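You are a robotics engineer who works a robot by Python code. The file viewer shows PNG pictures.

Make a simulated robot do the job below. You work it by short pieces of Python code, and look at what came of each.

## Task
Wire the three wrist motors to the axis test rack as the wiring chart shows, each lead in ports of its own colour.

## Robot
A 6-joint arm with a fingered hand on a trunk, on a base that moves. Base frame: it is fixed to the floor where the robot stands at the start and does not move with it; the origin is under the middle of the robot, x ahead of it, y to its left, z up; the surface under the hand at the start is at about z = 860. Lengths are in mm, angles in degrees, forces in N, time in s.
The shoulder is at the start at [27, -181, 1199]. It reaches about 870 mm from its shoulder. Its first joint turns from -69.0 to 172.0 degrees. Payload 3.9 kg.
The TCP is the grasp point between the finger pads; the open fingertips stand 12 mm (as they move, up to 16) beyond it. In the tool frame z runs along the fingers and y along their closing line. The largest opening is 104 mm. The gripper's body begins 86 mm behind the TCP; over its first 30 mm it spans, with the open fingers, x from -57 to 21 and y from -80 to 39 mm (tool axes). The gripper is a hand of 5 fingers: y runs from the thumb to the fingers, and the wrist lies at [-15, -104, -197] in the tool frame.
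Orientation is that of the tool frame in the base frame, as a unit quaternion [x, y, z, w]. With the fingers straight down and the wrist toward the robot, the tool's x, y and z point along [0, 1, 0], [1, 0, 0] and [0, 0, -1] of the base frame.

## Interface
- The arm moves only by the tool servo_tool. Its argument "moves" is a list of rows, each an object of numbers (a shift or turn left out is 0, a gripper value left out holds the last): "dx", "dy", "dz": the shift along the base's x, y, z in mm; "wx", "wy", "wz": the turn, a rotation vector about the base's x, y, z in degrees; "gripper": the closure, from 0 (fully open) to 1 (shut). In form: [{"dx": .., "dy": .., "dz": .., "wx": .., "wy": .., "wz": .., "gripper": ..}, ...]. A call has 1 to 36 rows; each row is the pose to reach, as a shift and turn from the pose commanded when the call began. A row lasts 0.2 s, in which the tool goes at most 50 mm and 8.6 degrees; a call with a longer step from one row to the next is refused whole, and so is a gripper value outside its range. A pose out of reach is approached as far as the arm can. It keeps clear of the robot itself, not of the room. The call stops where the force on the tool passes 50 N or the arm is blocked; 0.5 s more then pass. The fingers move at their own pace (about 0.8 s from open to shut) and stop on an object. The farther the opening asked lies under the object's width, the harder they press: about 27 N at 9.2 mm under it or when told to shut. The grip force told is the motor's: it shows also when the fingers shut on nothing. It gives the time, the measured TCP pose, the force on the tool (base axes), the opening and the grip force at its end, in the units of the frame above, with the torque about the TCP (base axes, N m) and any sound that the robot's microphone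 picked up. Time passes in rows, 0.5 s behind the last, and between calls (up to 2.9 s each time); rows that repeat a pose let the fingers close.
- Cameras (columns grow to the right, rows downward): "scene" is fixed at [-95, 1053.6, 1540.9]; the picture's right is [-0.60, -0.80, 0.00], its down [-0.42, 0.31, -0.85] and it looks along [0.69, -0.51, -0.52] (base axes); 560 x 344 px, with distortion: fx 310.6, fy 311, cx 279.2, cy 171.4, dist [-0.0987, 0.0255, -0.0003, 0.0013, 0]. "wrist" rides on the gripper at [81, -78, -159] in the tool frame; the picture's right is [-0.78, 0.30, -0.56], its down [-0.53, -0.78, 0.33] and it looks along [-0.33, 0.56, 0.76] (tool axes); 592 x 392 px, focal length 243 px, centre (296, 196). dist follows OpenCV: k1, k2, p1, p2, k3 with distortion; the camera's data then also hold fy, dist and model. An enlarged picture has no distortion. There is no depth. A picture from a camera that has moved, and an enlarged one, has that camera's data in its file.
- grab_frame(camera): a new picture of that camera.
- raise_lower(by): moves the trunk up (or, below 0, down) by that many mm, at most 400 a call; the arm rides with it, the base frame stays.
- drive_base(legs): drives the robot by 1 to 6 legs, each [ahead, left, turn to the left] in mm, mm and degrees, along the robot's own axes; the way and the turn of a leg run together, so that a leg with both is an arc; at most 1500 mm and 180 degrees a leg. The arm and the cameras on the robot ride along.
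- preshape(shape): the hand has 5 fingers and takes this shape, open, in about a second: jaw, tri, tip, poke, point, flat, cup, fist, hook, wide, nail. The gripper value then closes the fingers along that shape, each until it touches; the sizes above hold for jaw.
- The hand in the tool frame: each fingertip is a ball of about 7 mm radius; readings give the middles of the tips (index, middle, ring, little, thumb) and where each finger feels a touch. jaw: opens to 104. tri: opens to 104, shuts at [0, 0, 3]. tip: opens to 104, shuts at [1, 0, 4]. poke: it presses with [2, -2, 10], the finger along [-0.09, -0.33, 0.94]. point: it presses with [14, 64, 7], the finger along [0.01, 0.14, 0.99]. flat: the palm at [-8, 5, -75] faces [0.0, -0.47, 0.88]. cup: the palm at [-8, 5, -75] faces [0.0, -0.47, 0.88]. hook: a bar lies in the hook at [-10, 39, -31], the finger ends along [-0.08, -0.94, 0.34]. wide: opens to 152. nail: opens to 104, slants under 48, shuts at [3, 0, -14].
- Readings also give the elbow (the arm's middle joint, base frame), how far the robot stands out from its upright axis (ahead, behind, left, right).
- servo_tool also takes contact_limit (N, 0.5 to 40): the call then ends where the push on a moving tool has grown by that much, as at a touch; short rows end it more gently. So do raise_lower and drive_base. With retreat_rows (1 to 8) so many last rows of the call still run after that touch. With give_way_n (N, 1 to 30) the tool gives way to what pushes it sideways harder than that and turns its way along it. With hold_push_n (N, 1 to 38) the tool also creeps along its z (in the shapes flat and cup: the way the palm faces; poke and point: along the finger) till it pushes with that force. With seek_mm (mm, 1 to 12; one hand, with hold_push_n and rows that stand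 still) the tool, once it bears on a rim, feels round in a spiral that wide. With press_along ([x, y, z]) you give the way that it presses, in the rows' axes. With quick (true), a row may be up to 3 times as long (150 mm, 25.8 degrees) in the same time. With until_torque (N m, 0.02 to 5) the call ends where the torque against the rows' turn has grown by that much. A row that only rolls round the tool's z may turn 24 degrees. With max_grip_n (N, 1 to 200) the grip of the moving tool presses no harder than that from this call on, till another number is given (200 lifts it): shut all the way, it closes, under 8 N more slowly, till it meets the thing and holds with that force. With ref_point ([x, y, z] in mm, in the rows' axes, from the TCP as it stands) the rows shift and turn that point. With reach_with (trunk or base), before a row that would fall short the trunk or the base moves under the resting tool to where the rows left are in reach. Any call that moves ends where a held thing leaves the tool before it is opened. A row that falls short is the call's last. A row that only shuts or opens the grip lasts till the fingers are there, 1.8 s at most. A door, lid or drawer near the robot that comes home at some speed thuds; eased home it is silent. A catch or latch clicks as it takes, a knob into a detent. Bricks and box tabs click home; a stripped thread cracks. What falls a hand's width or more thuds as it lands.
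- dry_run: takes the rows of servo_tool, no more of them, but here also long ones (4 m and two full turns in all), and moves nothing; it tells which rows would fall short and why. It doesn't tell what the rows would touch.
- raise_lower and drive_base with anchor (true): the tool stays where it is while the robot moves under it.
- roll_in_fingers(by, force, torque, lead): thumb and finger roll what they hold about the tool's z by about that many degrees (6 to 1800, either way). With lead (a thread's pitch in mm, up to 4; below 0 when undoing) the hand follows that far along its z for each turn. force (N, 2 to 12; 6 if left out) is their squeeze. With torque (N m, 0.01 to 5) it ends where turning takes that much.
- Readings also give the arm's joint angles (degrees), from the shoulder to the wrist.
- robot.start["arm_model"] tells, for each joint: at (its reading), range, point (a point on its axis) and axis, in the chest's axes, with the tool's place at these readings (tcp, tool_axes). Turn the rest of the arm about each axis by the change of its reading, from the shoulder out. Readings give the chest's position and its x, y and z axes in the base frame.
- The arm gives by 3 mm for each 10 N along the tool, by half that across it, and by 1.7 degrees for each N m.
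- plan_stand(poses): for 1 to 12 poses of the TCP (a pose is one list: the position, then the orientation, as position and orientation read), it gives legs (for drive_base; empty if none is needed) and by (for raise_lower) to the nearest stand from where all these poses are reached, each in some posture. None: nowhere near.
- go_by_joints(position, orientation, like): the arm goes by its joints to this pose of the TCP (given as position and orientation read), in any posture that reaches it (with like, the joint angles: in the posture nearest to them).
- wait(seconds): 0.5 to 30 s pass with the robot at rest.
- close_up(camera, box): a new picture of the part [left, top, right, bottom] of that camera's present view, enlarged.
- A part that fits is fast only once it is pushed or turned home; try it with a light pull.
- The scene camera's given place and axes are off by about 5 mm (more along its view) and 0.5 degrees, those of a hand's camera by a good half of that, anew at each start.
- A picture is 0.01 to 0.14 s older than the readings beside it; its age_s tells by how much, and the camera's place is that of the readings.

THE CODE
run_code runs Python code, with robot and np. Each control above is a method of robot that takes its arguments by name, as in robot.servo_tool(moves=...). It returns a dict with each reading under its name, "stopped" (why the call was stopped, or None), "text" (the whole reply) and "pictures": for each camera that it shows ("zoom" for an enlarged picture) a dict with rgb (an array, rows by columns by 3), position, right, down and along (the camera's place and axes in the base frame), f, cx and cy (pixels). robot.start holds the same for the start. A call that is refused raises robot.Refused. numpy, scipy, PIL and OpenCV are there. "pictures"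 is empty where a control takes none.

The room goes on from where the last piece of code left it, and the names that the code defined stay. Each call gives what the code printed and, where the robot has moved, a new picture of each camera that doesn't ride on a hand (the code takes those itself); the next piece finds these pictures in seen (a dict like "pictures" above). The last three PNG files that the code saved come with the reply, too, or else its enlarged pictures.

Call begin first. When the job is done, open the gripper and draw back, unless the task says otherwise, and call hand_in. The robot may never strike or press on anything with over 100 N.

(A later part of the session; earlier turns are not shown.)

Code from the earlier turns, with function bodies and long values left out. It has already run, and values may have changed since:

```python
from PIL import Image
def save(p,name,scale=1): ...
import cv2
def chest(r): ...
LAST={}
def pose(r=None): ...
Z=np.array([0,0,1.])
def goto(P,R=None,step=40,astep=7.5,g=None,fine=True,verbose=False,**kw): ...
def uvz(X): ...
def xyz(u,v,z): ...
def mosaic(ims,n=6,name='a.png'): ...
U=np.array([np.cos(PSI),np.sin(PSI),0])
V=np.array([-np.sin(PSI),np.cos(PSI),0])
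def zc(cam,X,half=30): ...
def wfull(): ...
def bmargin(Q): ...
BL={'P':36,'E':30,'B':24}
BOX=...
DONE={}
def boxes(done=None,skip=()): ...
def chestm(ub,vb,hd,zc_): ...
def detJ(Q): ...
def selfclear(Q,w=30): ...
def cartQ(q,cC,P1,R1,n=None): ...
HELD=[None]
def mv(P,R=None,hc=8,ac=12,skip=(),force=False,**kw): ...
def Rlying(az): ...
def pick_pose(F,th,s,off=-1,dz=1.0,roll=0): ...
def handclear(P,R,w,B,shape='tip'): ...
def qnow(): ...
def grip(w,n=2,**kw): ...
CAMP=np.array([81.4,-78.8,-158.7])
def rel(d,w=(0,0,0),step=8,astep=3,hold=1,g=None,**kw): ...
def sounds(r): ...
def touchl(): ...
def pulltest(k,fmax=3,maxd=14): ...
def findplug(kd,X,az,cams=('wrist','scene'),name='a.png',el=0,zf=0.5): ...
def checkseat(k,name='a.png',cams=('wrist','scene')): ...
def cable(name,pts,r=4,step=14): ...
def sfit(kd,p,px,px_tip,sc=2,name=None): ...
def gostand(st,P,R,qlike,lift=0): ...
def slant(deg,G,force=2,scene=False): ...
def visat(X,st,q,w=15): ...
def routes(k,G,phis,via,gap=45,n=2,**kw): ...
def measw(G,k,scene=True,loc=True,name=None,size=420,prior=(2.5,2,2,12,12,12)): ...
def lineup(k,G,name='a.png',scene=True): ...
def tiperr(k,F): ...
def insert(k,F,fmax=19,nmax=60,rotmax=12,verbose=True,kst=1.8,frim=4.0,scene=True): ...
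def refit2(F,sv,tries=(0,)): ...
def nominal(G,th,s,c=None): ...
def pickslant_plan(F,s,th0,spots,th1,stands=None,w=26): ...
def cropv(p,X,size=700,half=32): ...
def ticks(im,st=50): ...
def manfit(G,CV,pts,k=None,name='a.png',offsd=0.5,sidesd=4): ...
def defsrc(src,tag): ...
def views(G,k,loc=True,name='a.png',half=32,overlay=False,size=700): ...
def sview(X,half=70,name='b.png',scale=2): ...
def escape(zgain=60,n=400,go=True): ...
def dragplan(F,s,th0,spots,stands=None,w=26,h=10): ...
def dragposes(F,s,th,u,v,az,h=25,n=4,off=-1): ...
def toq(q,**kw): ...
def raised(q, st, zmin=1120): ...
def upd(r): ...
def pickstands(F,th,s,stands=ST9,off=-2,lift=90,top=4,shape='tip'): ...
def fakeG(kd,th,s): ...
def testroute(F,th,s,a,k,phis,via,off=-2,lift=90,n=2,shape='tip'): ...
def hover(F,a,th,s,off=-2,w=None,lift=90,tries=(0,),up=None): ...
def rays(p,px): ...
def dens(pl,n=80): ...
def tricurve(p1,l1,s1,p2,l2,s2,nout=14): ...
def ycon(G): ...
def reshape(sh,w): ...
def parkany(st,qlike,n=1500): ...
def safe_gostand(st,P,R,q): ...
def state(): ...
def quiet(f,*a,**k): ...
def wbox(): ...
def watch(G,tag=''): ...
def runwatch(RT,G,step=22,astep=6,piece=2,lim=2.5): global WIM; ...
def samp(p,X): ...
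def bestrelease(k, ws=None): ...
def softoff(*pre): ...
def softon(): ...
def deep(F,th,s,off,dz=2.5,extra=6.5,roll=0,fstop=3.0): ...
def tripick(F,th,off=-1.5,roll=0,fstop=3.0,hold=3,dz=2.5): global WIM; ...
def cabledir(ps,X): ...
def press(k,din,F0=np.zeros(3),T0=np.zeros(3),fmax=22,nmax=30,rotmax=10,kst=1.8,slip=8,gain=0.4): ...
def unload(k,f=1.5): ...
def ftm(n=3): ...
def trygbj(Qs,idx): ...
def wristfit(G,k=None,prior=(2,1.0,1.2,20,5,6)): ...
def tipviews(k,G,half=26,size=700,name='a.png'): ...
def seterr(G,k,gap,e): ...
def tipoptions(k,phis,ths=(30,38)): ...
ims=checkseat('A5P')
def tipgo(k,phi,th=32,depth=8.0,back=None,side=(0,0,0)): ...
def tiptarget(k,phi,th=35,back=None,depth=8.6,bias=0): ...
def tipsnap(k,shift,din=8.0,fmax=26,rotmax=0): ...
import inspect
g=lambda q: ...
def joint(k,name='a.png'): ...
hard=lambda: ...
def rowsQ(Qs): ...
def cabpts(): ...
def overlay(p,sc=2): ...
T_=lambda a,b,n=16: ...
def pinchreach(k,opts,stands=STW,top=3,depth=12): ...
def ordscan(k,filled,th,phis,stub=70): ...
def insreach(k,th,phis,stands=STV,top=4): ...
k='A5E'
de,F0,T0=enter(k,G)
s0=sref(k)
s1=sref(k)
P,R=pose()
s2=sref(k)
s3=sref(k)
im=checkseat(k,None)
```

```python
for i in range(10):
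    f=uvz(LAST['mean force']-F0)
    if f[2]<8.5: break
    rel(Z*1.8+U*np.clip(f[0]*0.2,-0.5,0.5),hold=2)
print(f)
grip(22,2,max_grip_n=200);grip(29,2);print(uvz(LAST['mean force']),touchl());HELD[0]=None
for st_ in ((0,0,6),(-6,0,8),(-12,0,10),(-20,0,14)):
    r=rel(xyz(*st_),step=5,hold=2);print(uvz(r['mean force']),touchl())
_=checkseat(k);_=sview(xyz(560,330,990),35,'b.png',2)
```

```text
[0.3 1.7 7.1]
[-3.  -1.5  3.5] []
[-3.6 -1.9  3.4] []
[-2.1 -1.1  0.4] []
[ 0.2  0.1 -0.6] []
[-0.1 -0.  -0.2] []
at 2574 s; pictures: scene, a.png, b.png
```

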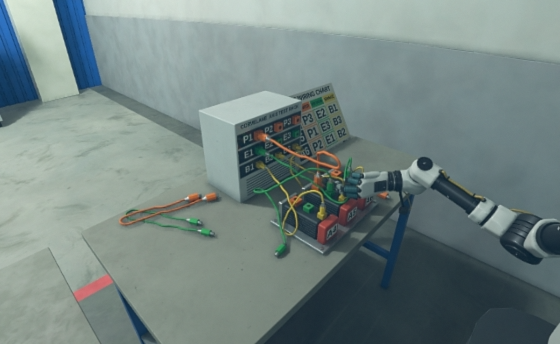

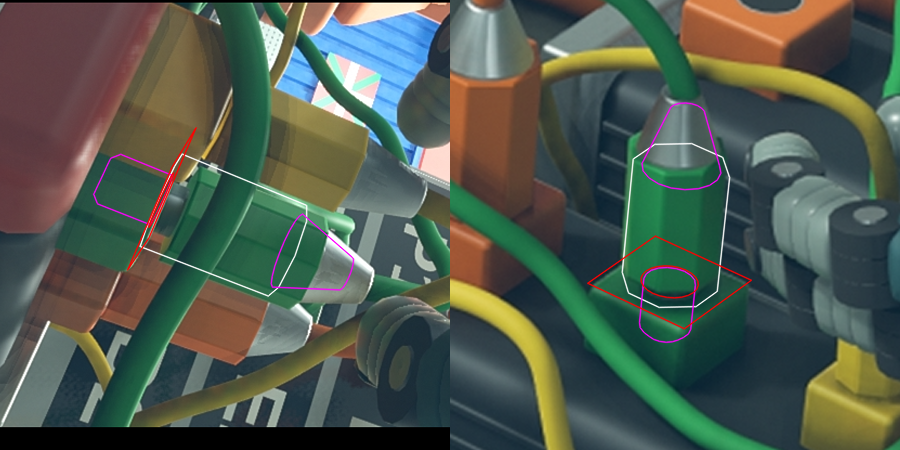

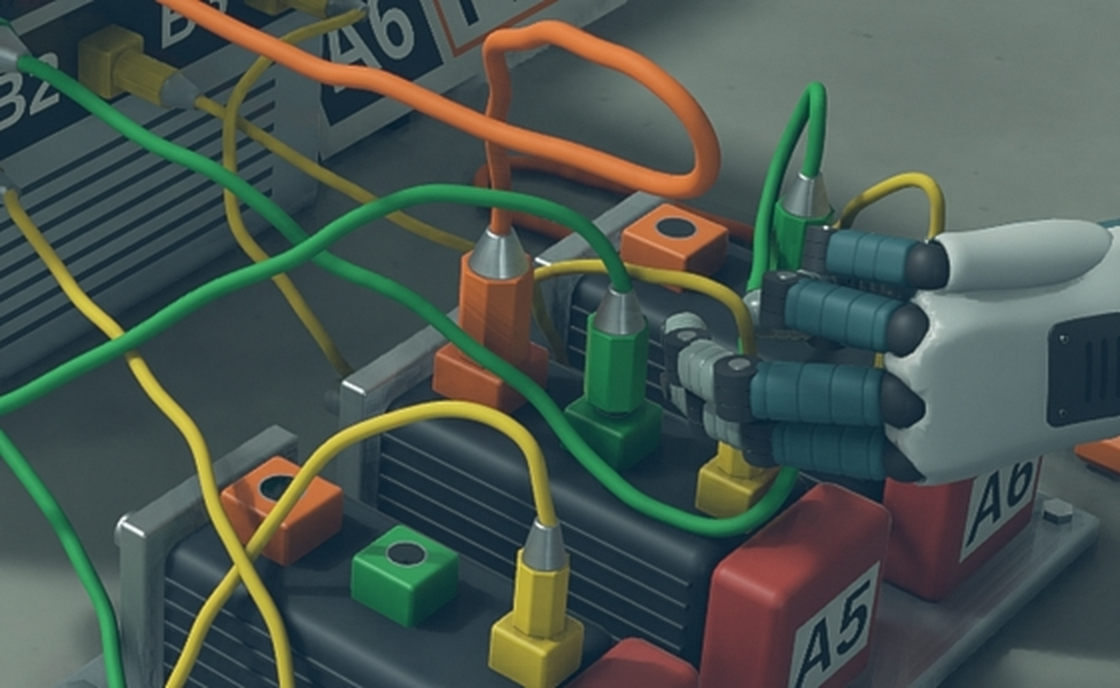

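```python
_=gaps(['A4B','A5B','A6B','A6E'],name='c.png')
k='A5E';rel(xyz(-25,0,22),step=10,hold=1)
print(handclear(*pose(),104,boxes(),'tip'))
for th in (35,40):
  for phi in (-10,0,10):
    Gt,P1,R1=pinchpose(k,phi,th,1,8.7);Q=cartQ(qnow(),chest(LAST),P1-Z*8,R1);print(th,phi,handclear(P1-Z*8,R1,24,boxes(skip=(k,)),'tip'),None if Q is None else (Q[-1].round(),detJ(Q)[1].min().round(2)))
```

```text
A6B not seen
A6E not seen
(44.7, 'plugA6B', 10)
35 -10 (6.7, 'plugA5B', 13) (array([  34.,   28.,   80.,   63.,  -63., -107.]), np.float64(0.22))
35 0 (10.0, 'plugA5B', 20) (array([  39.,   30.,   70.,   74.,  -70., -120.]), np.float64(0.22))
35 10 (7.7, 'plugA5B', 6) (array([  48.,   30.,   56.,   78.,  -80., -133.]), np.float64(0.2))
40 -10 (9.8, 'plugA5B', 13) (array([  37.,   27.,   77.,   61.,  -68., -104.]), np.float64(0.22))
40 0 (14.1, 'plugA5B', 20) (array([  43.,   29.,   67.,   70.,  -75., -117.]), np.float64(0.22))
40 10 (10.4, 'plugA5B', 5) (array([  52.,   29.,   52.,   74.,  -84., -131.]), np.float64(0.18))
at 2576 s; pictures: scene, c.png
```

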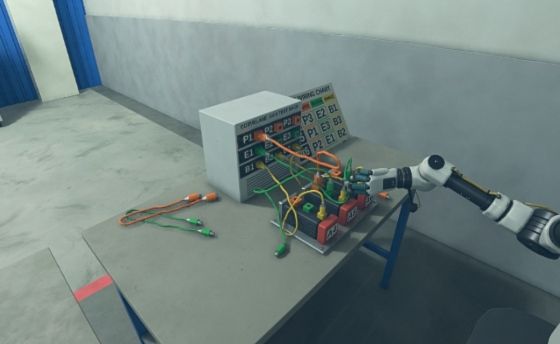

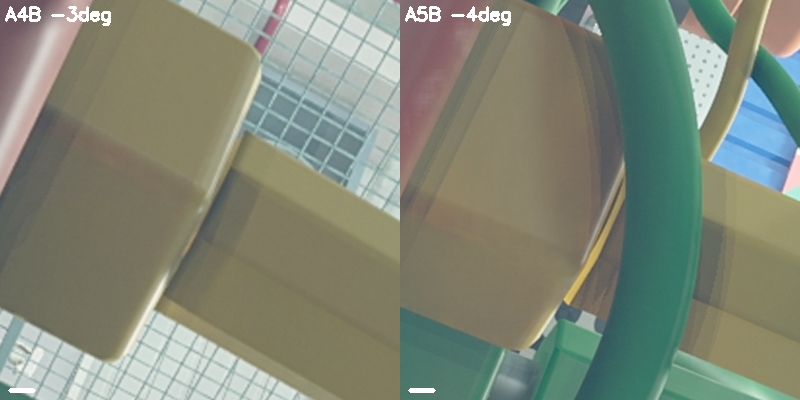

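```python
k='A5E';upd(robot.preshape(shape='tip'));grip(27,3,max_grip_n=200)
Gt,P1,R1=pinchpose(k,0,38,1,8.7,back=BL['E']/2-6.5)
mv(P1-R1[:,2]*40+Z*25,R1,hc=-5);r=goto(P1-R1[:,2]*12+Z*10,R1,step=8,contact_limit=5);upd(robot.wait(seconds=0.5));print(r['stopped'],uvz(LAST['mean force']))
ok=pinchin(k,Gt,8.7,n=2);print(uvz(LAST['mean force']));G_,CV=views(Gt,k,loc=True,half=40)
```

```text
None [ 0.4  0.1 -0. ]
  loc ['E2', 'P2', 'A4E'] tcp shift [1.5 2.  0. ] sd [0.7 0.9 0.8] rms 0.03
  move [ 10.   -0.7 -17.1]
  loc ['E2', 'P2'] tcp shift [ 0.6  0.5 -0.6] sd [1.  1.  1.3] rms 0.03
  move [ 0.6 -0.6  0.2]
[0.8 0.2 2.1]
  loc ['E2', 'P2'] tcp shift [ 0.6  0.5 -0.6] sd [1.  1.  1.3] rms 0.03
  view 0 {'top': [619.0, 422.0], 'base': [497.0, 389.0], 'tip': [152.0, 297.0]} port [222. 322.]
  view 1 {'top': [373.0, 116.0], 'base': [363.0, 221.0], 'tip': [333.0, 527.0]} port [337. 460.]
  predicted gap -8.9 err [-0.6  0.5  0. ]
at 2586 s; pictures: scene, a.png, b.png
```

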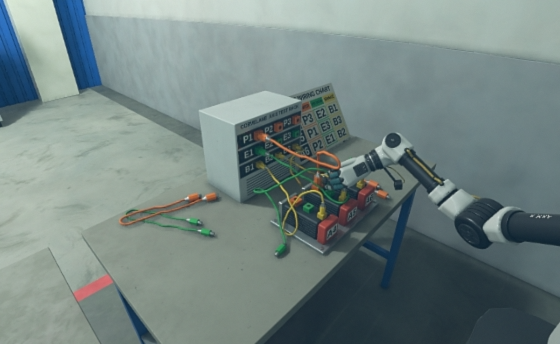

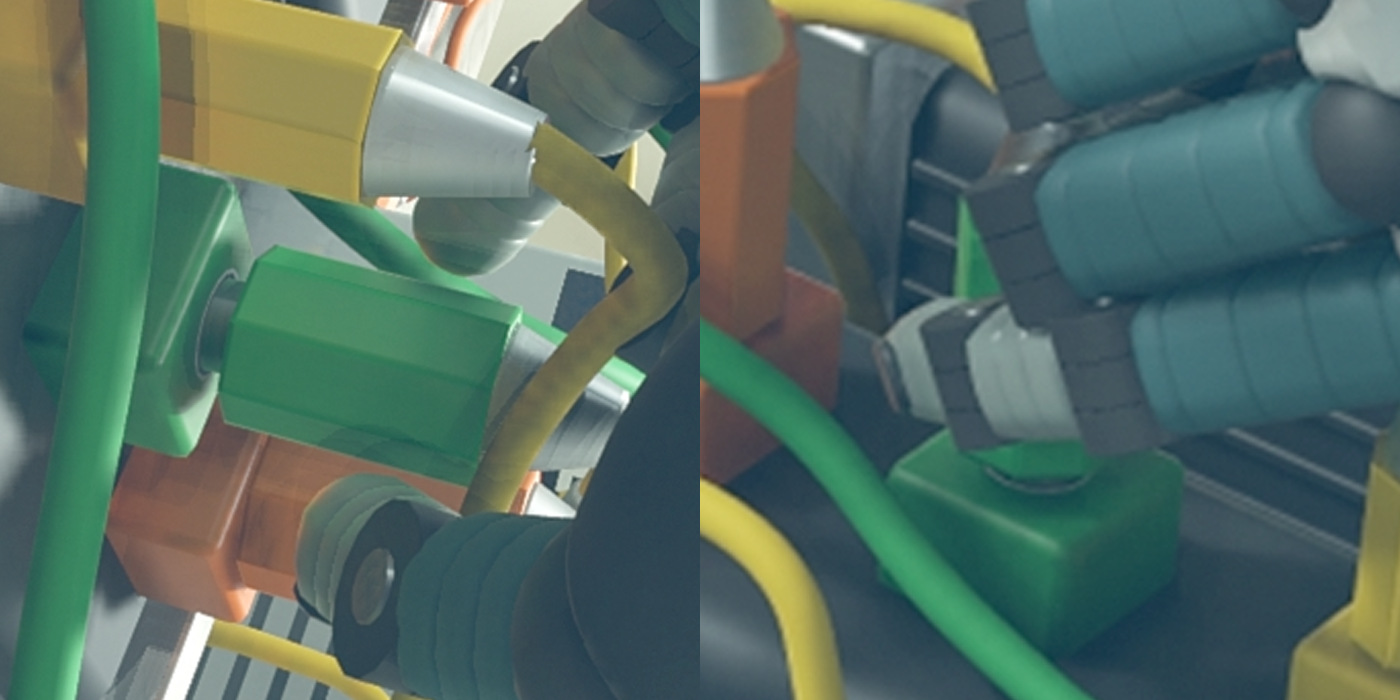

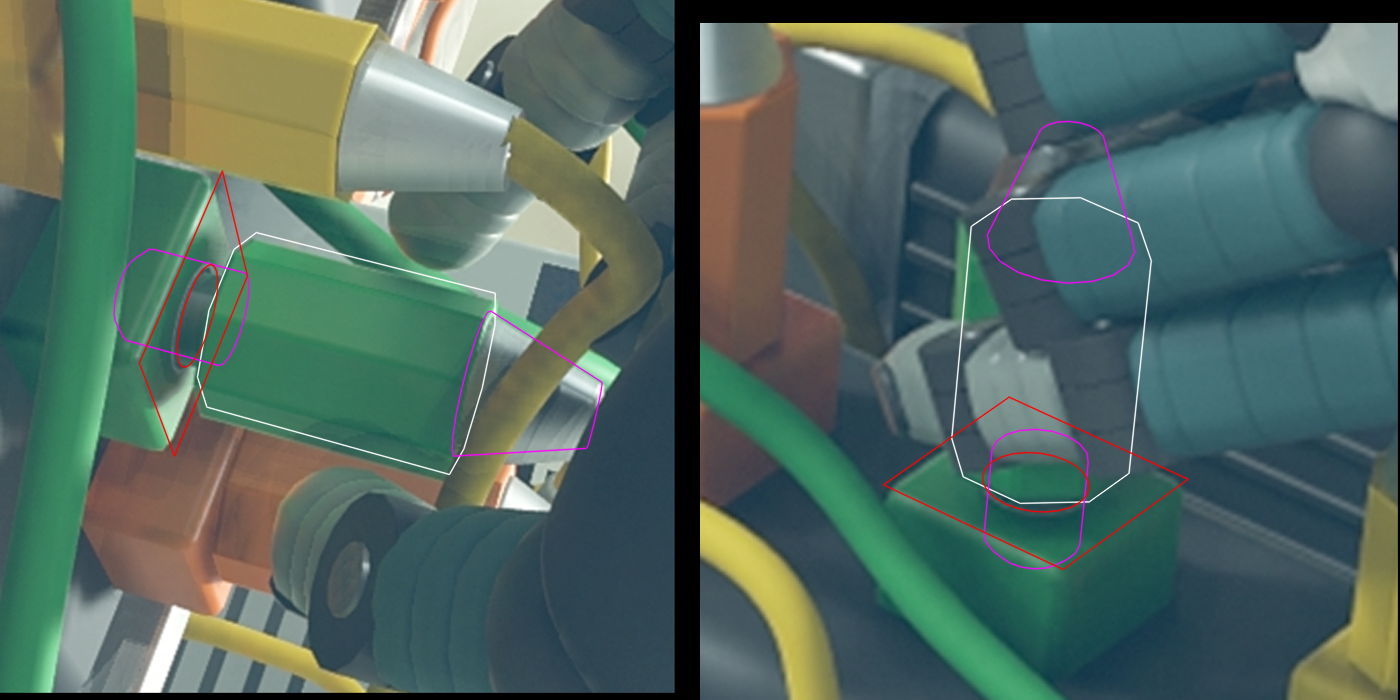

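```python
k='A5E';rel(xyz(0.8,-0.4,0),hold=1);F0,T0=pinch();T=np.array(LAST['fingertips']);print('sep',np.linalg.norm(T[0]-T[4]))
_=checkseat(k,'b.png')
if np.linalg.norm(T[0]-T[4])<29.5:
    sn=press3(k,F0,T0,fmax=19,nhi=4,nmax=26,gain=0.45,ymax=8);print(sn);i1=joint(k);mosaic(i1,name='a.png')
```

```text
gf 27.0 w 9.5 I [-1.1 13.6  3.5] M [ -8.8  -2.3 -59.1] T [  0.  -12.6   2.7] [ 0.7 -0.7 -0.5] ['touch: [[0.0, 11.0, 3.4], -, -, -, [-0.1, -8.6, 2.9]]']
sep 26.23528158796852
   1.2 ( 0.0) Fax  1.6 Fy -0.0 Fa -0.2 | Fe y  0.4 a  1.5 | y  0.0 gf 27 w 9.5 x [-1.1  0. ] 
   2.4 ( 0.2) Fax  3.1 Fy  0.2 Fa -0.7 | Fe y  1.2 a  0.2 | y  0.0 gf 27 w 9.5 x [-1.1  0. ] 
   3.6 ( 1.2) Fax  3.4 Fy -0.8 Fa  0.5 | Fe y -0.3 a  1.7 | y  0.5 gf 27 w 9.5 x [-1.1  0. ] 
   4.8 ( 1.3) Fax  4.9 Fy -1.0 Fa  0.3 | Fe y -0.4 a  1.7 | y  0.5 gf 27 w 9.5 x [-1.1 -1.1] 
   6.0 ( 1.7) Fax  6.1 Fy -0.6 Fa -0.5 | Fe y -0.0 a  0.8 | y  0.3 gf 27 w 9.5 x [-0.9 -1.1] 
   7.2 ( 1.2) Fax  8.5 Fy -0.4 Fa -0.3 | Fe y -0.1 a  1.8 | y  0.3 gf 27 w 9.5 x [-0.9 -1.1] 
   8.4 ( 1.3) Fax 10.0 Fy -0.1 Fa -0.6 | Fe y -0.6 a  1.2 | y  0.3 gf 27 w 9.5 x [-0.9 -1.1] 
   9.6 ( 1.6) Fax 11.2 Fy  0.1 Fa -0.4 | Fe y -0.6 a  1.8 | y  0.0 gf 27 w 9.5 x [-0.2 -2.3] 
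  10.8 ( 1.5) Fax 13.0 Fy -0.0 Fa -0.6 | Fe y -0.8 a  2.2 | y -0.2 gf 27 w 9.5 x [-0.2 -2.3] 
  12.0 ( 2.7) Fax 13.1 Fy  0.5 Fa -1.3 | Fe y -0.9 a  0.5 | y -0.6 gf 27 w 9.5 x [-0.2 -2.3] 
  13.2 ( 2.8) Fax 14.5 Fy  0.6 Fa -1.3 | Fe y -1.4 a  1.5 | y -0.9 gf 26 w 9.5 x [-0.2 -2.3] 
  14.4 ( 3.8) Fax 14.8 Fy  1.1 Fa -1.5 | Fe y -0.9 a  1.9 | y -1.4 gf 27 w 9.1 x [-0.2 -2. ] 
  15.6 ( 5.1) Fax 14.7 Fy  1.0 Fa -1.2 | Fe y -1.6 a  2.5 | y -1.8 gf 27 w 9.1 x [-0.2 -2. ] ['heard: snap']
  15.3 ( 5.1) Fax 14.3 Fy  2.1 Fa -1.5 | Fe y -1.1 a  1.9 | y -2.4 gf 27 w 9.1 x [-0.2 -2. ] 
  15.0 ( 5.5) Fax 13.3 Fy  2.2 Fa -2.8 | Fe y -0.8 a -0.3 | y -2.7 gf 27 w 9.1 x [-0.2 -2. ] 
  15.4 ( 6.3) Fax 12.7 Fy  2.8 Fa -2.1 | Fe y  0.3 a  0.7 | y -2.9 gf 27 w 9.1 x [-0.2 -2. ] 
True
at 2620 s; pictures: scene, b.png, a.png
```

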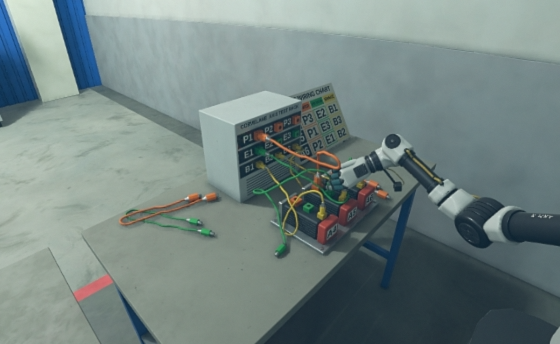

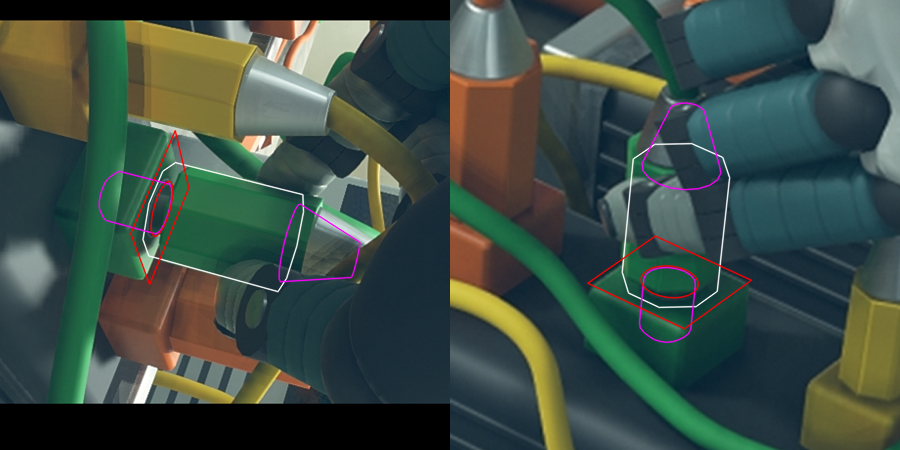

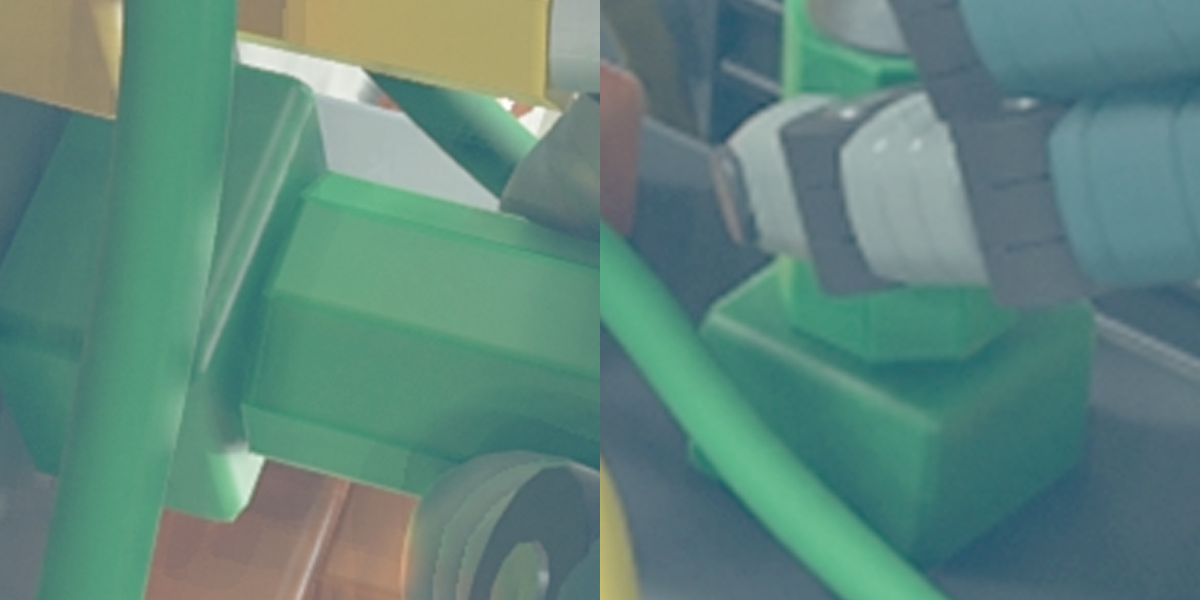

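```python
k='A5E';press3(k,F0,T0,fmax=18,nhi=2,nmax=6,gain=0.45,ymax=3);i1=joint(k)
unl(k);print(uvz(LAST['mean force']-F0));ok=pulltest(k,1.5);print(ok);unl(k)
grip(22,2,max_grip_n=200);grip(28,2);DONE[k]=1
for st_ in ((-4,0,6),(-10,0,12),(-25,0,20)):
    r=rel(xyz(*st_),step=6,hold=2);print(uvz(r['mean force']),touchl())
i2=joint(k);mosaic(i1+i2,name='a.png')
```

```text
1.2 (-8.9) Fax 14.2 Fy  2.2 Fa -3.0 | Fe y -1.8 a  0.1 | y  0.2 gf 28 w 9.1 x [-0.2 -2. ] 
   2.4 (-8.9) Fax 15.8 Fy  2.7 Fa -2.0 | Fe y  0.4 a -0.1 | y -0.4 gf 27 w 9.1 x [-0.2 -2. ] 
   2.8 (-9.1) Fax 16.6 Fy  2.8 Fa -1.8 | Fe y -0.7 a  0.5 | y -0.1 gf 27 w 9.1 x [-0.2 -2. ] 
  unloaded [-0.2  0.6  0.4] gf 27.0 w 9.0 I [-0.2 14.9  5. ] M [ -8.7  -1.3 -59.4] T [ -1.5 -12.6   3.4]
[ 0.   0.5 -1.8]
  pull: cmd 5.0 moved [ 0.5 -0.2  2.8] F [-1.  -1.4 -2.5]
True
  unloaded [-2.2 -0.7 -0.8] gf 26.7 w 9.0 I [ 0.8 14.6  5. ] M [-10.   -2.3 -60.4] T [  1.6 -12.8   2.7]
[0.2 0.2 1.1] []
[-0.1  0.1  0.2] []
[-0.   0.4 -0.2] []
at 2643 s; pictures: scene
```

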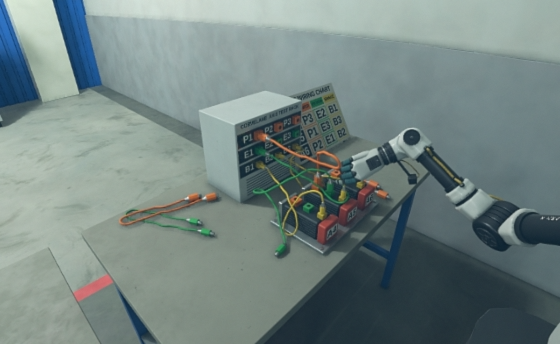

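```python
P,R=pose();_,P2,R2=pinchpose('A5E',0,8,1)
P2=xyz(440,345,1040);P2=P2+Z*(958-(P2+R2@CAMP)[2]);print(uvz(P2))
mv(P+xyz(-40,0,20),R,hc=5);mv(P2,R2,hc=10);upd(robot.wait(seconds=0.5));P,R=pose();print(uvz(P+R@CAMP))
ims=gaps(['A4B','A5B','A5E','A5P','A6B','A6E'],name=None,size=330);mosaic(ims,name='a.png',n=3) if 'n' in inspect.signature(mosaic).parameters else None
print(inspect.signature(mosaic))
```

```text
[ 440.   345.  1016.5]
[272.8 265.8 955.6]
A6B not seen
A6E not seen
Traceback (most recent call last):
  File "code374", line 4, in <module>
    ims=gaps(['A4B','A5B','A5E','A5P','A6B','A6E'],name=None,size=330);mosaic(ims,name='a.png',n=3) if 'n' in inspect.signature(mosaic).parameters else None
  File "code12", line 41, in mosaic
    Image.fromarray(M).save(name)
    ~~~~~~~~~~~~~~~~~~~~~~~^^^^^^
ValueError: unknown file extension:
at 2647 s; pictures: scene, 3641_zoom.png, 3642_zoom.png, 3643_zoom.png
```

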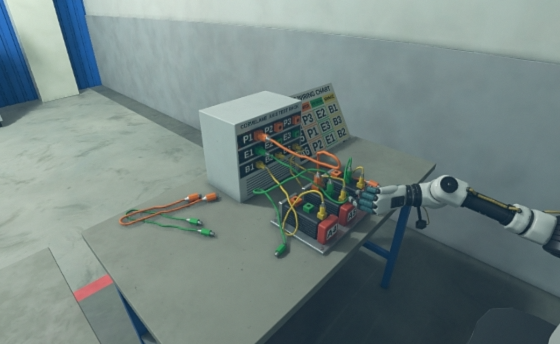

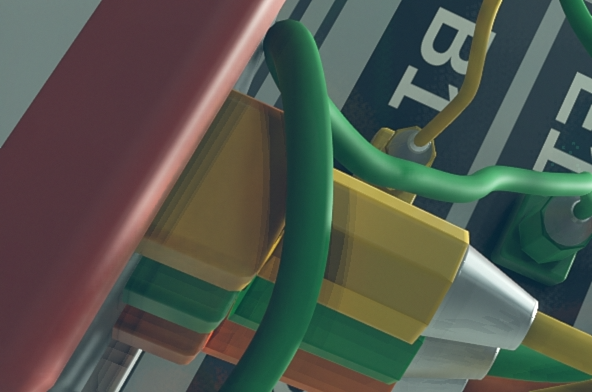

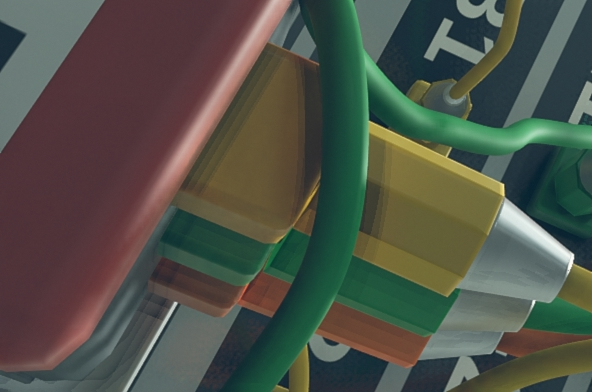

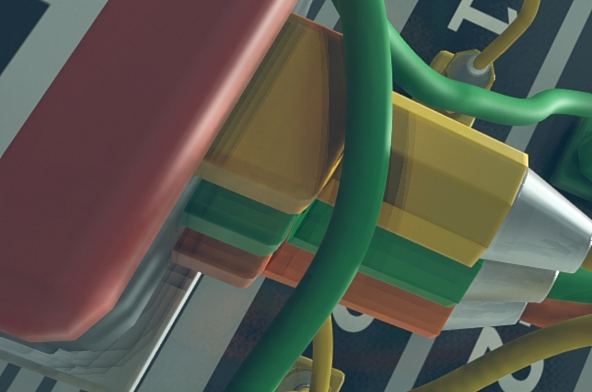

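```python
defsrc('''
def gaps(ks,name='a.png',half=17,size=400):
    ims=[]
    for k in ks:
        p=zc('wrist',PORT[k],33)
        if p is None: print(k,'not seen');continue
        v=p['position']-PORT[k];q=cropv(p,PORT[k],size,half);im=(255*(q['rgb']/255.)**0.8).astype('uint8').copy()
        cv2.putText(im,'%s %.1fdeg'%(k,np.degrees(np.arcsin(-nrm(v)@pdir(k)))),(5,20),0,0.6,(255,255,255),2);cv2.line(im,(10,size-10),(10+int(size/(2*half)*2),size-10),(255,255,255),3);ims.append(im)
    mosaic(ims,n=3 if len(ims)>4 else 4,name=name);return ims
''','gp')
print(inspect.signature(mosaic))
P,R=pose();mv(P+xyz(-15,-150,1.5),R,hc=10);upd(robot.wait(seconds=0.5));P,R=pose();print(uvz(P+R@CAMP))
_=gaps(['A4B','A5B','A5E','A5P','A6B','A6E'])
```

```text
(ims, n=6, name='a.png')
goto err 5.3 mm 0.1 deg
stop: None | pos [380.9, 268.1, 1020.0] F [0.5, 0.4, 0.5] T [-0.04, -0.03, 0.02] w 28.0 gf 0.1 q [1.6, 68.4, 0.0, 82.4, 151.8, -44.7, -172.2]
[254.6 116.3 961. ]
at 2649 s; pictures: scene, a.png
```

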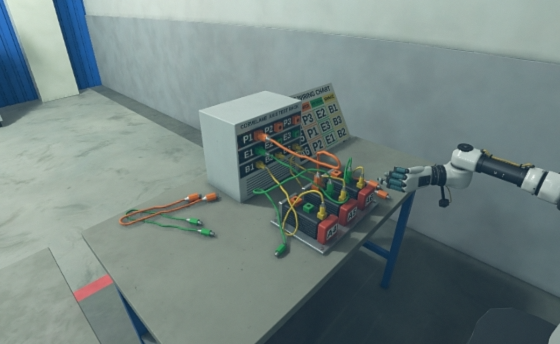

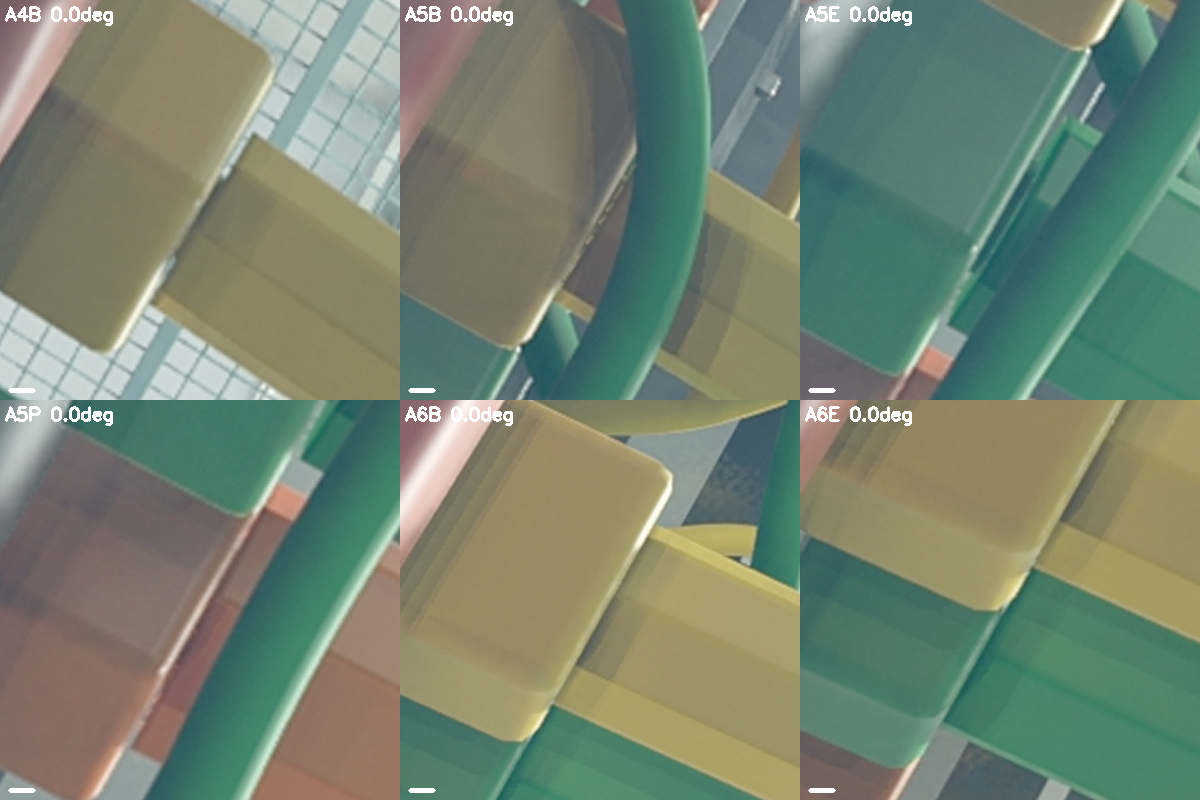

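```python
P,R=pose();mv(P+xyz(-30,150,60),R,hc=10)
p=sview(xyz(600,480,950),55,'a.png',2)
```

```text
Traceback (most recent call last):
  File "code376", line 1, in <module>
    P,R=pose();mv(P+xyz(-30,150,60),R,hc=10)
               ~~^^^^^^^^^^^^^^^^^^^^^^^^^^^
  File "code22", line 32, in mv
    if Qs is None: raise RuntimeError('no straight path')
                   ^^^^^^^^^^^^^^^^^^^^^^^^^^^^^^^^^^^^^^
RuntimeError: no straight path
at 2649 s; pictures: none, as the robot has not moved
```

```python
p=sview(xyz(600,480,950),55,'a.png',2)
```

```text
at 2649 s; pictures: a.png
```

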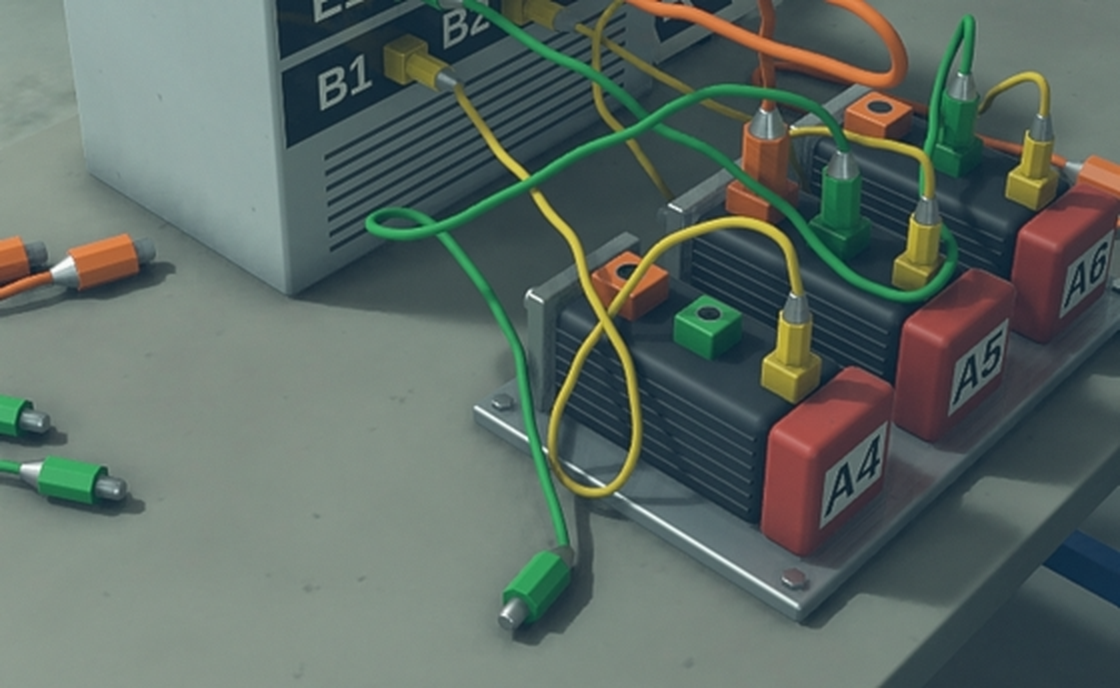

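```python
F=sfit('E',p,(538,585),(512,615),sc=2,name='a.png')
for sh,th in (('tip',30),('tip',22),('tri',17)):
    P,R=pick_pose(F,th,1,off=-3);print(sh,th,handclear(P,R,33,hard(),sh),handclear(P,R,33,boxes(skip=('table',)),sh))
save(wfull(),'b.png',2)
```

```text
plug [549.3 552.2 870. ] (98.8, -3.2) off [0. 0. 0.] cost 4
tip 30 (-15.3, 'plugA4B', 46) (-15.3, 'plugA4B', 46)
tip 22 (6.4, 'plugA4B', 46) (-1.6, 'CA4B_17', 28)
tri 17 (16.1, 'm4', 45) (4.1, 'CA4B_17', 30)
at 2649 s; pictures: a.png, b.png
```

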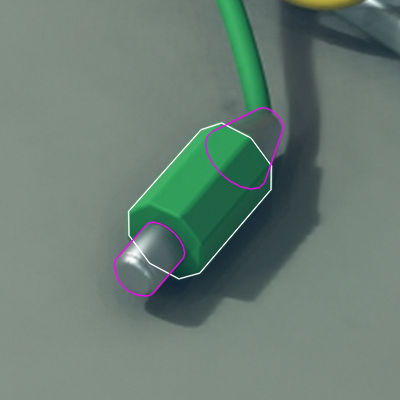

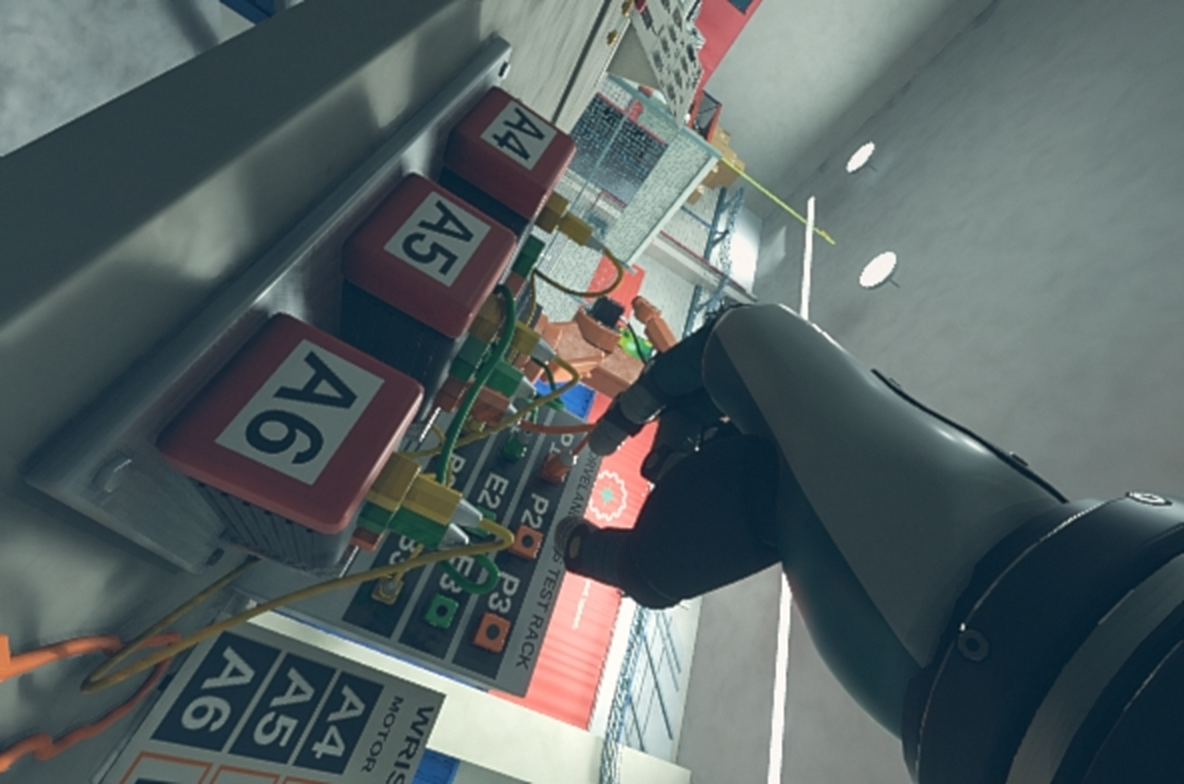

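```python
cable('A5E',[(556,302,1000),(565,320,1040),(580,380,1045),(590,460,1025),(600,560,1020),(600,560,990),(570,530,930),(553,525,880)],r=14)
STQ=[(u,v,h,z) for u in (-110,-40,40) for v in (650,725,800) for h in (15,30,42) for z in (1270,1335)]
DP=dragplan(F,1,-15,[(590,645,60),(580,650,80),(610,640,45)],stands=STQ,w=33)
```

```text
pick (-21.1, 'CA5E_16', 29)
(590, 645, 60) (25.5, 'CA5E_14', 29) 2 [((-110, 725, 42, 1335), np.float64(0.41), [-16.0, 61.0, 104.0, 20.0, -67.0, 52.0], [28.0, 21.0, 57.0, -21.0, -81.0, 60.0]), ((-110, 800, 30, 1270), np.float64(0.2), [5.0, 53.0, 103.0, 24.0, -76.0, 27.0], [35.0, 17.0, 62.0, -23.0, -84.0, 47.0])]
(580, 650, 80) (34.9, 'CA5E_14', 30) 1 [((-110, 725, 42, 1335), np.float64(0.63), [-16.0, 61.0, 104.0, 20.0, -67.0, 52.0], [18.0, 23.0, 71.0, -14.0, -74.0, 45.0])]
(610, 640, 45) (20.0, 'CA5E_14', 29) 3 [((-110, 800, 30, 1270), np.float64(0.6), [5.0, 53.0, 103.0, 24.0, -76.0, 27.0], [47.0, 16.0, 41.0, -28.0, -84.0, 61.0]), ((-110, 725, 42, 1335), np.float64(0.47), [-16.0, 61.0, 104.0, 20.0, -67.0, 52.0], [41.0, 20.0, 34.0, -25.0, -80.0, 73.0])]
at 2649 s; pictures: none, as the robot has not moved
```

```python
D=DP[1];a=D['A'][0];grip(33,2)
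escape(zgain=90)
Q=cartQ(a['qs'][0],chestm(*a['st']),D['P1']+xyz(0,50,130),D['R1'])
travel(a['st'],D['P1']+xyz(0,50,130),D['R1'],Q[-1]);upd(robot.wait(seconds=0.5))
pw=wfull();ps=zc('scene',xyz(580,480,960),55)
Image.fromarray(overlay(pw)).save('a.png');Image.fromarray(overlay(ps)).save('b.png')
```

```text
escape (array([ 69.8, 113.7]), array([   8.6,   77.2,   98. ,  122.6,  -37.5, -132.6]), array([22.9,  9.4, 97.5]), array([-8.8,  7.1, -2.9]))
goto err 6.1 mm 0.2 deg
stop: None | pos [406.9, 281.6, 1114.1] F [1.5, 0.4, 0.0] T [0.04, -0.02, 0.02] w 32.0 gf 0.1 q [9.2, 76.0, 0.0, 98.1, 121.1, -38.0, -132.0]
stand [-103.2  722.9   42.2 1334. ]
path n 27 bad 0 hand 161 arm 130 self 189 sv 0.16 uvz [ 589.  602. 1204.] [ 619.  764. 1381.] q [  33.   53.  103.   24. -108.   23.]
at [-103.  723.   42. 1336.] [ -1.2  52.  108.6  16.8 -83.7  41.7]
at 2666 s; pictures: scene, a.png, b.png
```

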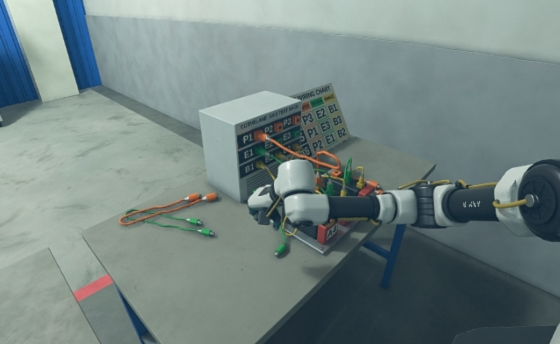

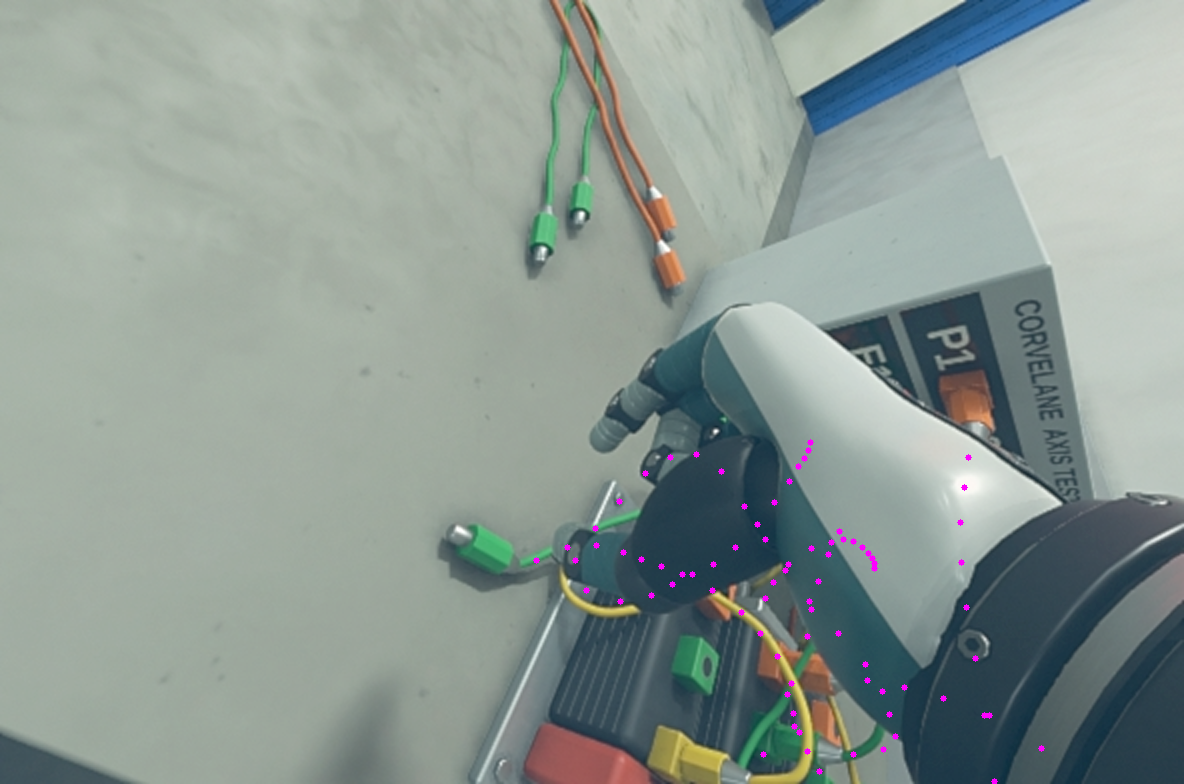

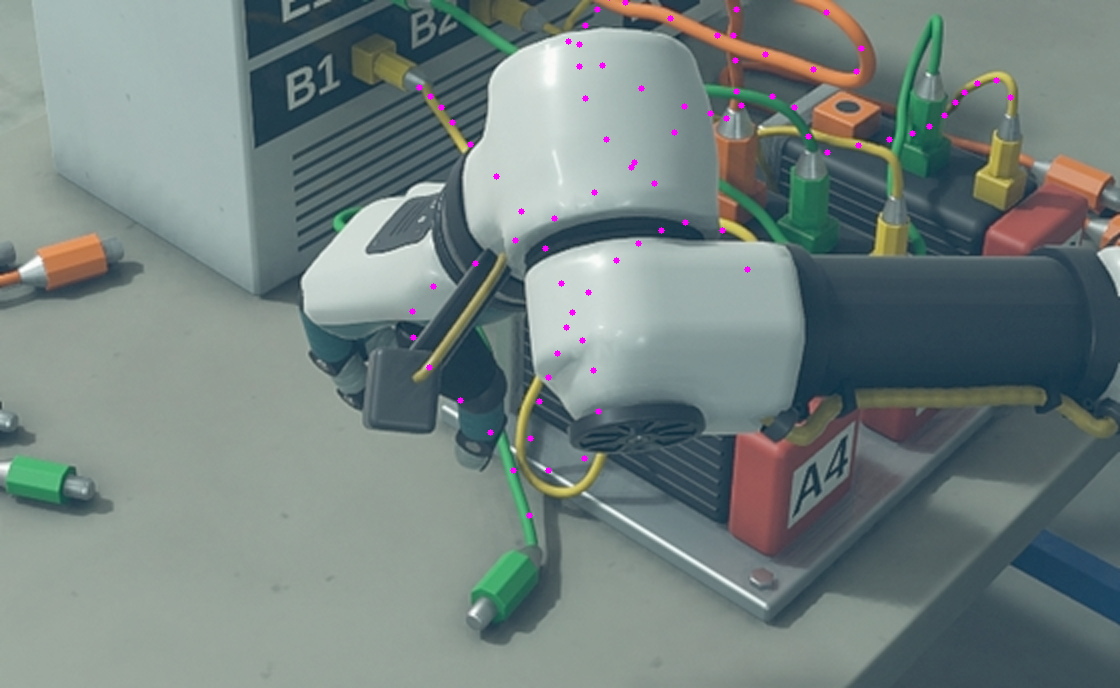

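```python
b=rays(p,dens([(565,548),(540,450),(520,350),(490,290),(440,235),(400,210),(370,222)])/2)
for px in ((522,562),(550,550),(600,528),(638,515)):
    a_=rays(pw,np.array([px])/2)[0];o=p['position']-pw['position'];n=np.cross(a_,b);nn=np.linalg.norm(n,axis=1);D_=np.abs(n@o)/nn;j=D_.argmin();t=np.cross(o,b[j])@n[j]/nn[j]**2;print(px,D_[j].round(1),uvz(pw['position']+a_*t).round())
F=findplug('E',F['c'],99,zf=0.3)
```

```text
(522, 562) 0.3 [555. 527. 880.]
(550, 550) 0.4 [572. 516. 886.]
(600, 528) 1.0 [608. 488. 893.]
(638, 515) 0.1 [628. 477. 912.]
plug [549.4 549.4 870.1] (99.5, -2.8) off [-0.1  2.4 -0.7] cost 13
at 2666 s; pictures: a.png
```

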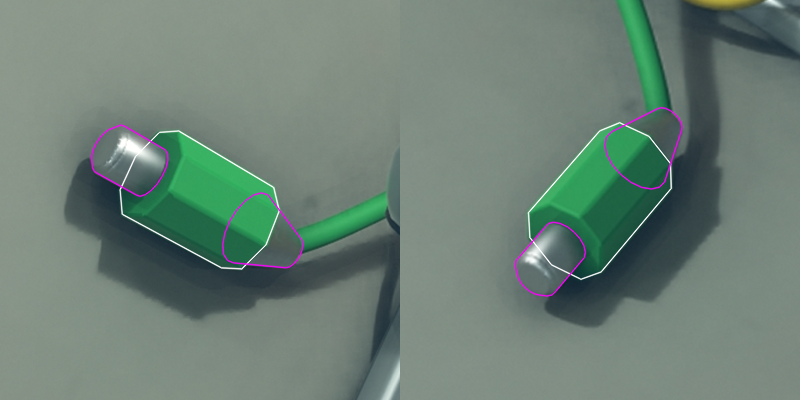

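```python
for k_ in [k_ for k_ in BOX if k_.startswith('CA5E_')]: BOX.pop(k_)
STQ=[(u,v,h,z) for u in (-110,-40,40) for v in (575,650,725,800) for h in (15,30,42) for z in (1270,1335)]
A,P,R=pickstands(F,20,1,stands=STQ,off=-3,shape='tip',top=4)
VIA=[(480,600,1000),(380,520,1100),(350,320,1150),(470,170,1190),(640,150,1130)]
for a in A[:2]: RT=testroute(F,20,1,a,'E3',(35,50),VIA,off=-3,shape='tip')
```

```text
th 20 s 1 (-2.0, 'CA4B_17', 28) 0
at 2666 s; pictures: none, as the robot has not moved
```

```python
for (u,v,az) in ((590,640,70),(600,630,60),(580,640,80)):
    Fx=dict(kd='E',c=xyz(u,v,870),R=Rlying(az));P2,R2=pick_pose(Fx,-15,1,off=-1)
    P1,R1=pick_pose(F,-15,1,off=-1);Q=cartQ(qnow(),chest(LAST),P1,R1);Q2=cartQ(Q[-1],chest(LAST),P2,R2);print((u,v,az),Q[-1].round(),None if Q2 is None else (Q2[-1].round(),bmargin(Q2).min().round(),detJ(Q2)[1].min().round(2),selfclear(Q2).min().round()))
    A,P,R=pickstands(Fx,28,1,stands=STQ,off=-3,shape='tip',top=3)
    if A: RT=testroute(Fx,28,1,A[0],'E3',(35,50),VIA,off=-3,shape='tip')
```

```text
(590, 640, 70) [ -9.  45.  91.   9. -60.  41.] (array([ 24.,  23.,  63., -18., -77.,  52.]), np.float64(38.0), np.float64(0.31), np.float64(24.0))
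th 28 s 1 (61.7, 'CA4B_15', 28) 42
    (-110, 725, 42, 1335) 1.56 [-5.0, 40.0, 84.0, 13.0, -43.0, 82.0]
    (-110, 650, 42, 1335) 1.39 [6.0, 29.0, 82.0, 4.0, -49.0, 77.0]
    (-110, 725, 30, 1270) 1.19 [14.0, 27.0, 88.0, 13.0, -59.0, 61.0]
phi 35 (17.8, 'P3', 10) turn 77 route dies at 3
phi 50 (16.6, 'P3', 10) turn 84 route dies at 3
(600, 630, 60) [ -9.  45.  91.   9. -60.  41.] (array([ 29.,  22.,  54., -20., -79.,  60.]), np.float64(32.0), np.float64(0.28), np.float64(27.0))
th 28 s 1 (56.0, 'CA4B_15', 28) 30
    (-110, 725, 42, 1335) 1.78 [-2.0, 38.0, 83.0, 4.0, -48.0, 92.0]
    (-110, 650, 42, 1335) 1.11 [8.0, 27.0, 79.0, -4.0, -53.0, 88.0]
    (-110, 800, 30, 1335) 1.64 [10.0, 31.0, 75.0, 10.0, -45.0, 70.0]
phi 35 (17.8, 'P3', 10) turn 69 route dies at 3
phi 50 (16.6, 'P3', 10) turn 77 route dies at 3
(580, 640, 80) [ -9.  45.  91.   9. -60.  41.] (array([ 17.,  24.,  72., -14., -74.,  45.]), np.float64(41.0), np.float64(0.31), np.float64(31.0))
th 28 s 1 (61.2, 'CA4B_15', 28) 50
    (-110, 725, 42, 1335) 1.17 [-7.0, 44.0, 85.0, 25.0, -37.0, 70.0]
    (-110, 725, 30, 1335) 1.09 [13.0, 26.0, 77.0, 23.0, -47.0, 45.0]
    (-110, 650, 42, 1335) 1.7 [3.0, 32.0, 84.0, 16.0, -45.0, 65.0]
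phi 35 (17.8, 'P3', 10) turn 86 route dies at 3
phi 50 (16.6, 'P3', 10) turn 92 route dies at 3
at 2666 s; pictures: none, as the robot has not moved
```

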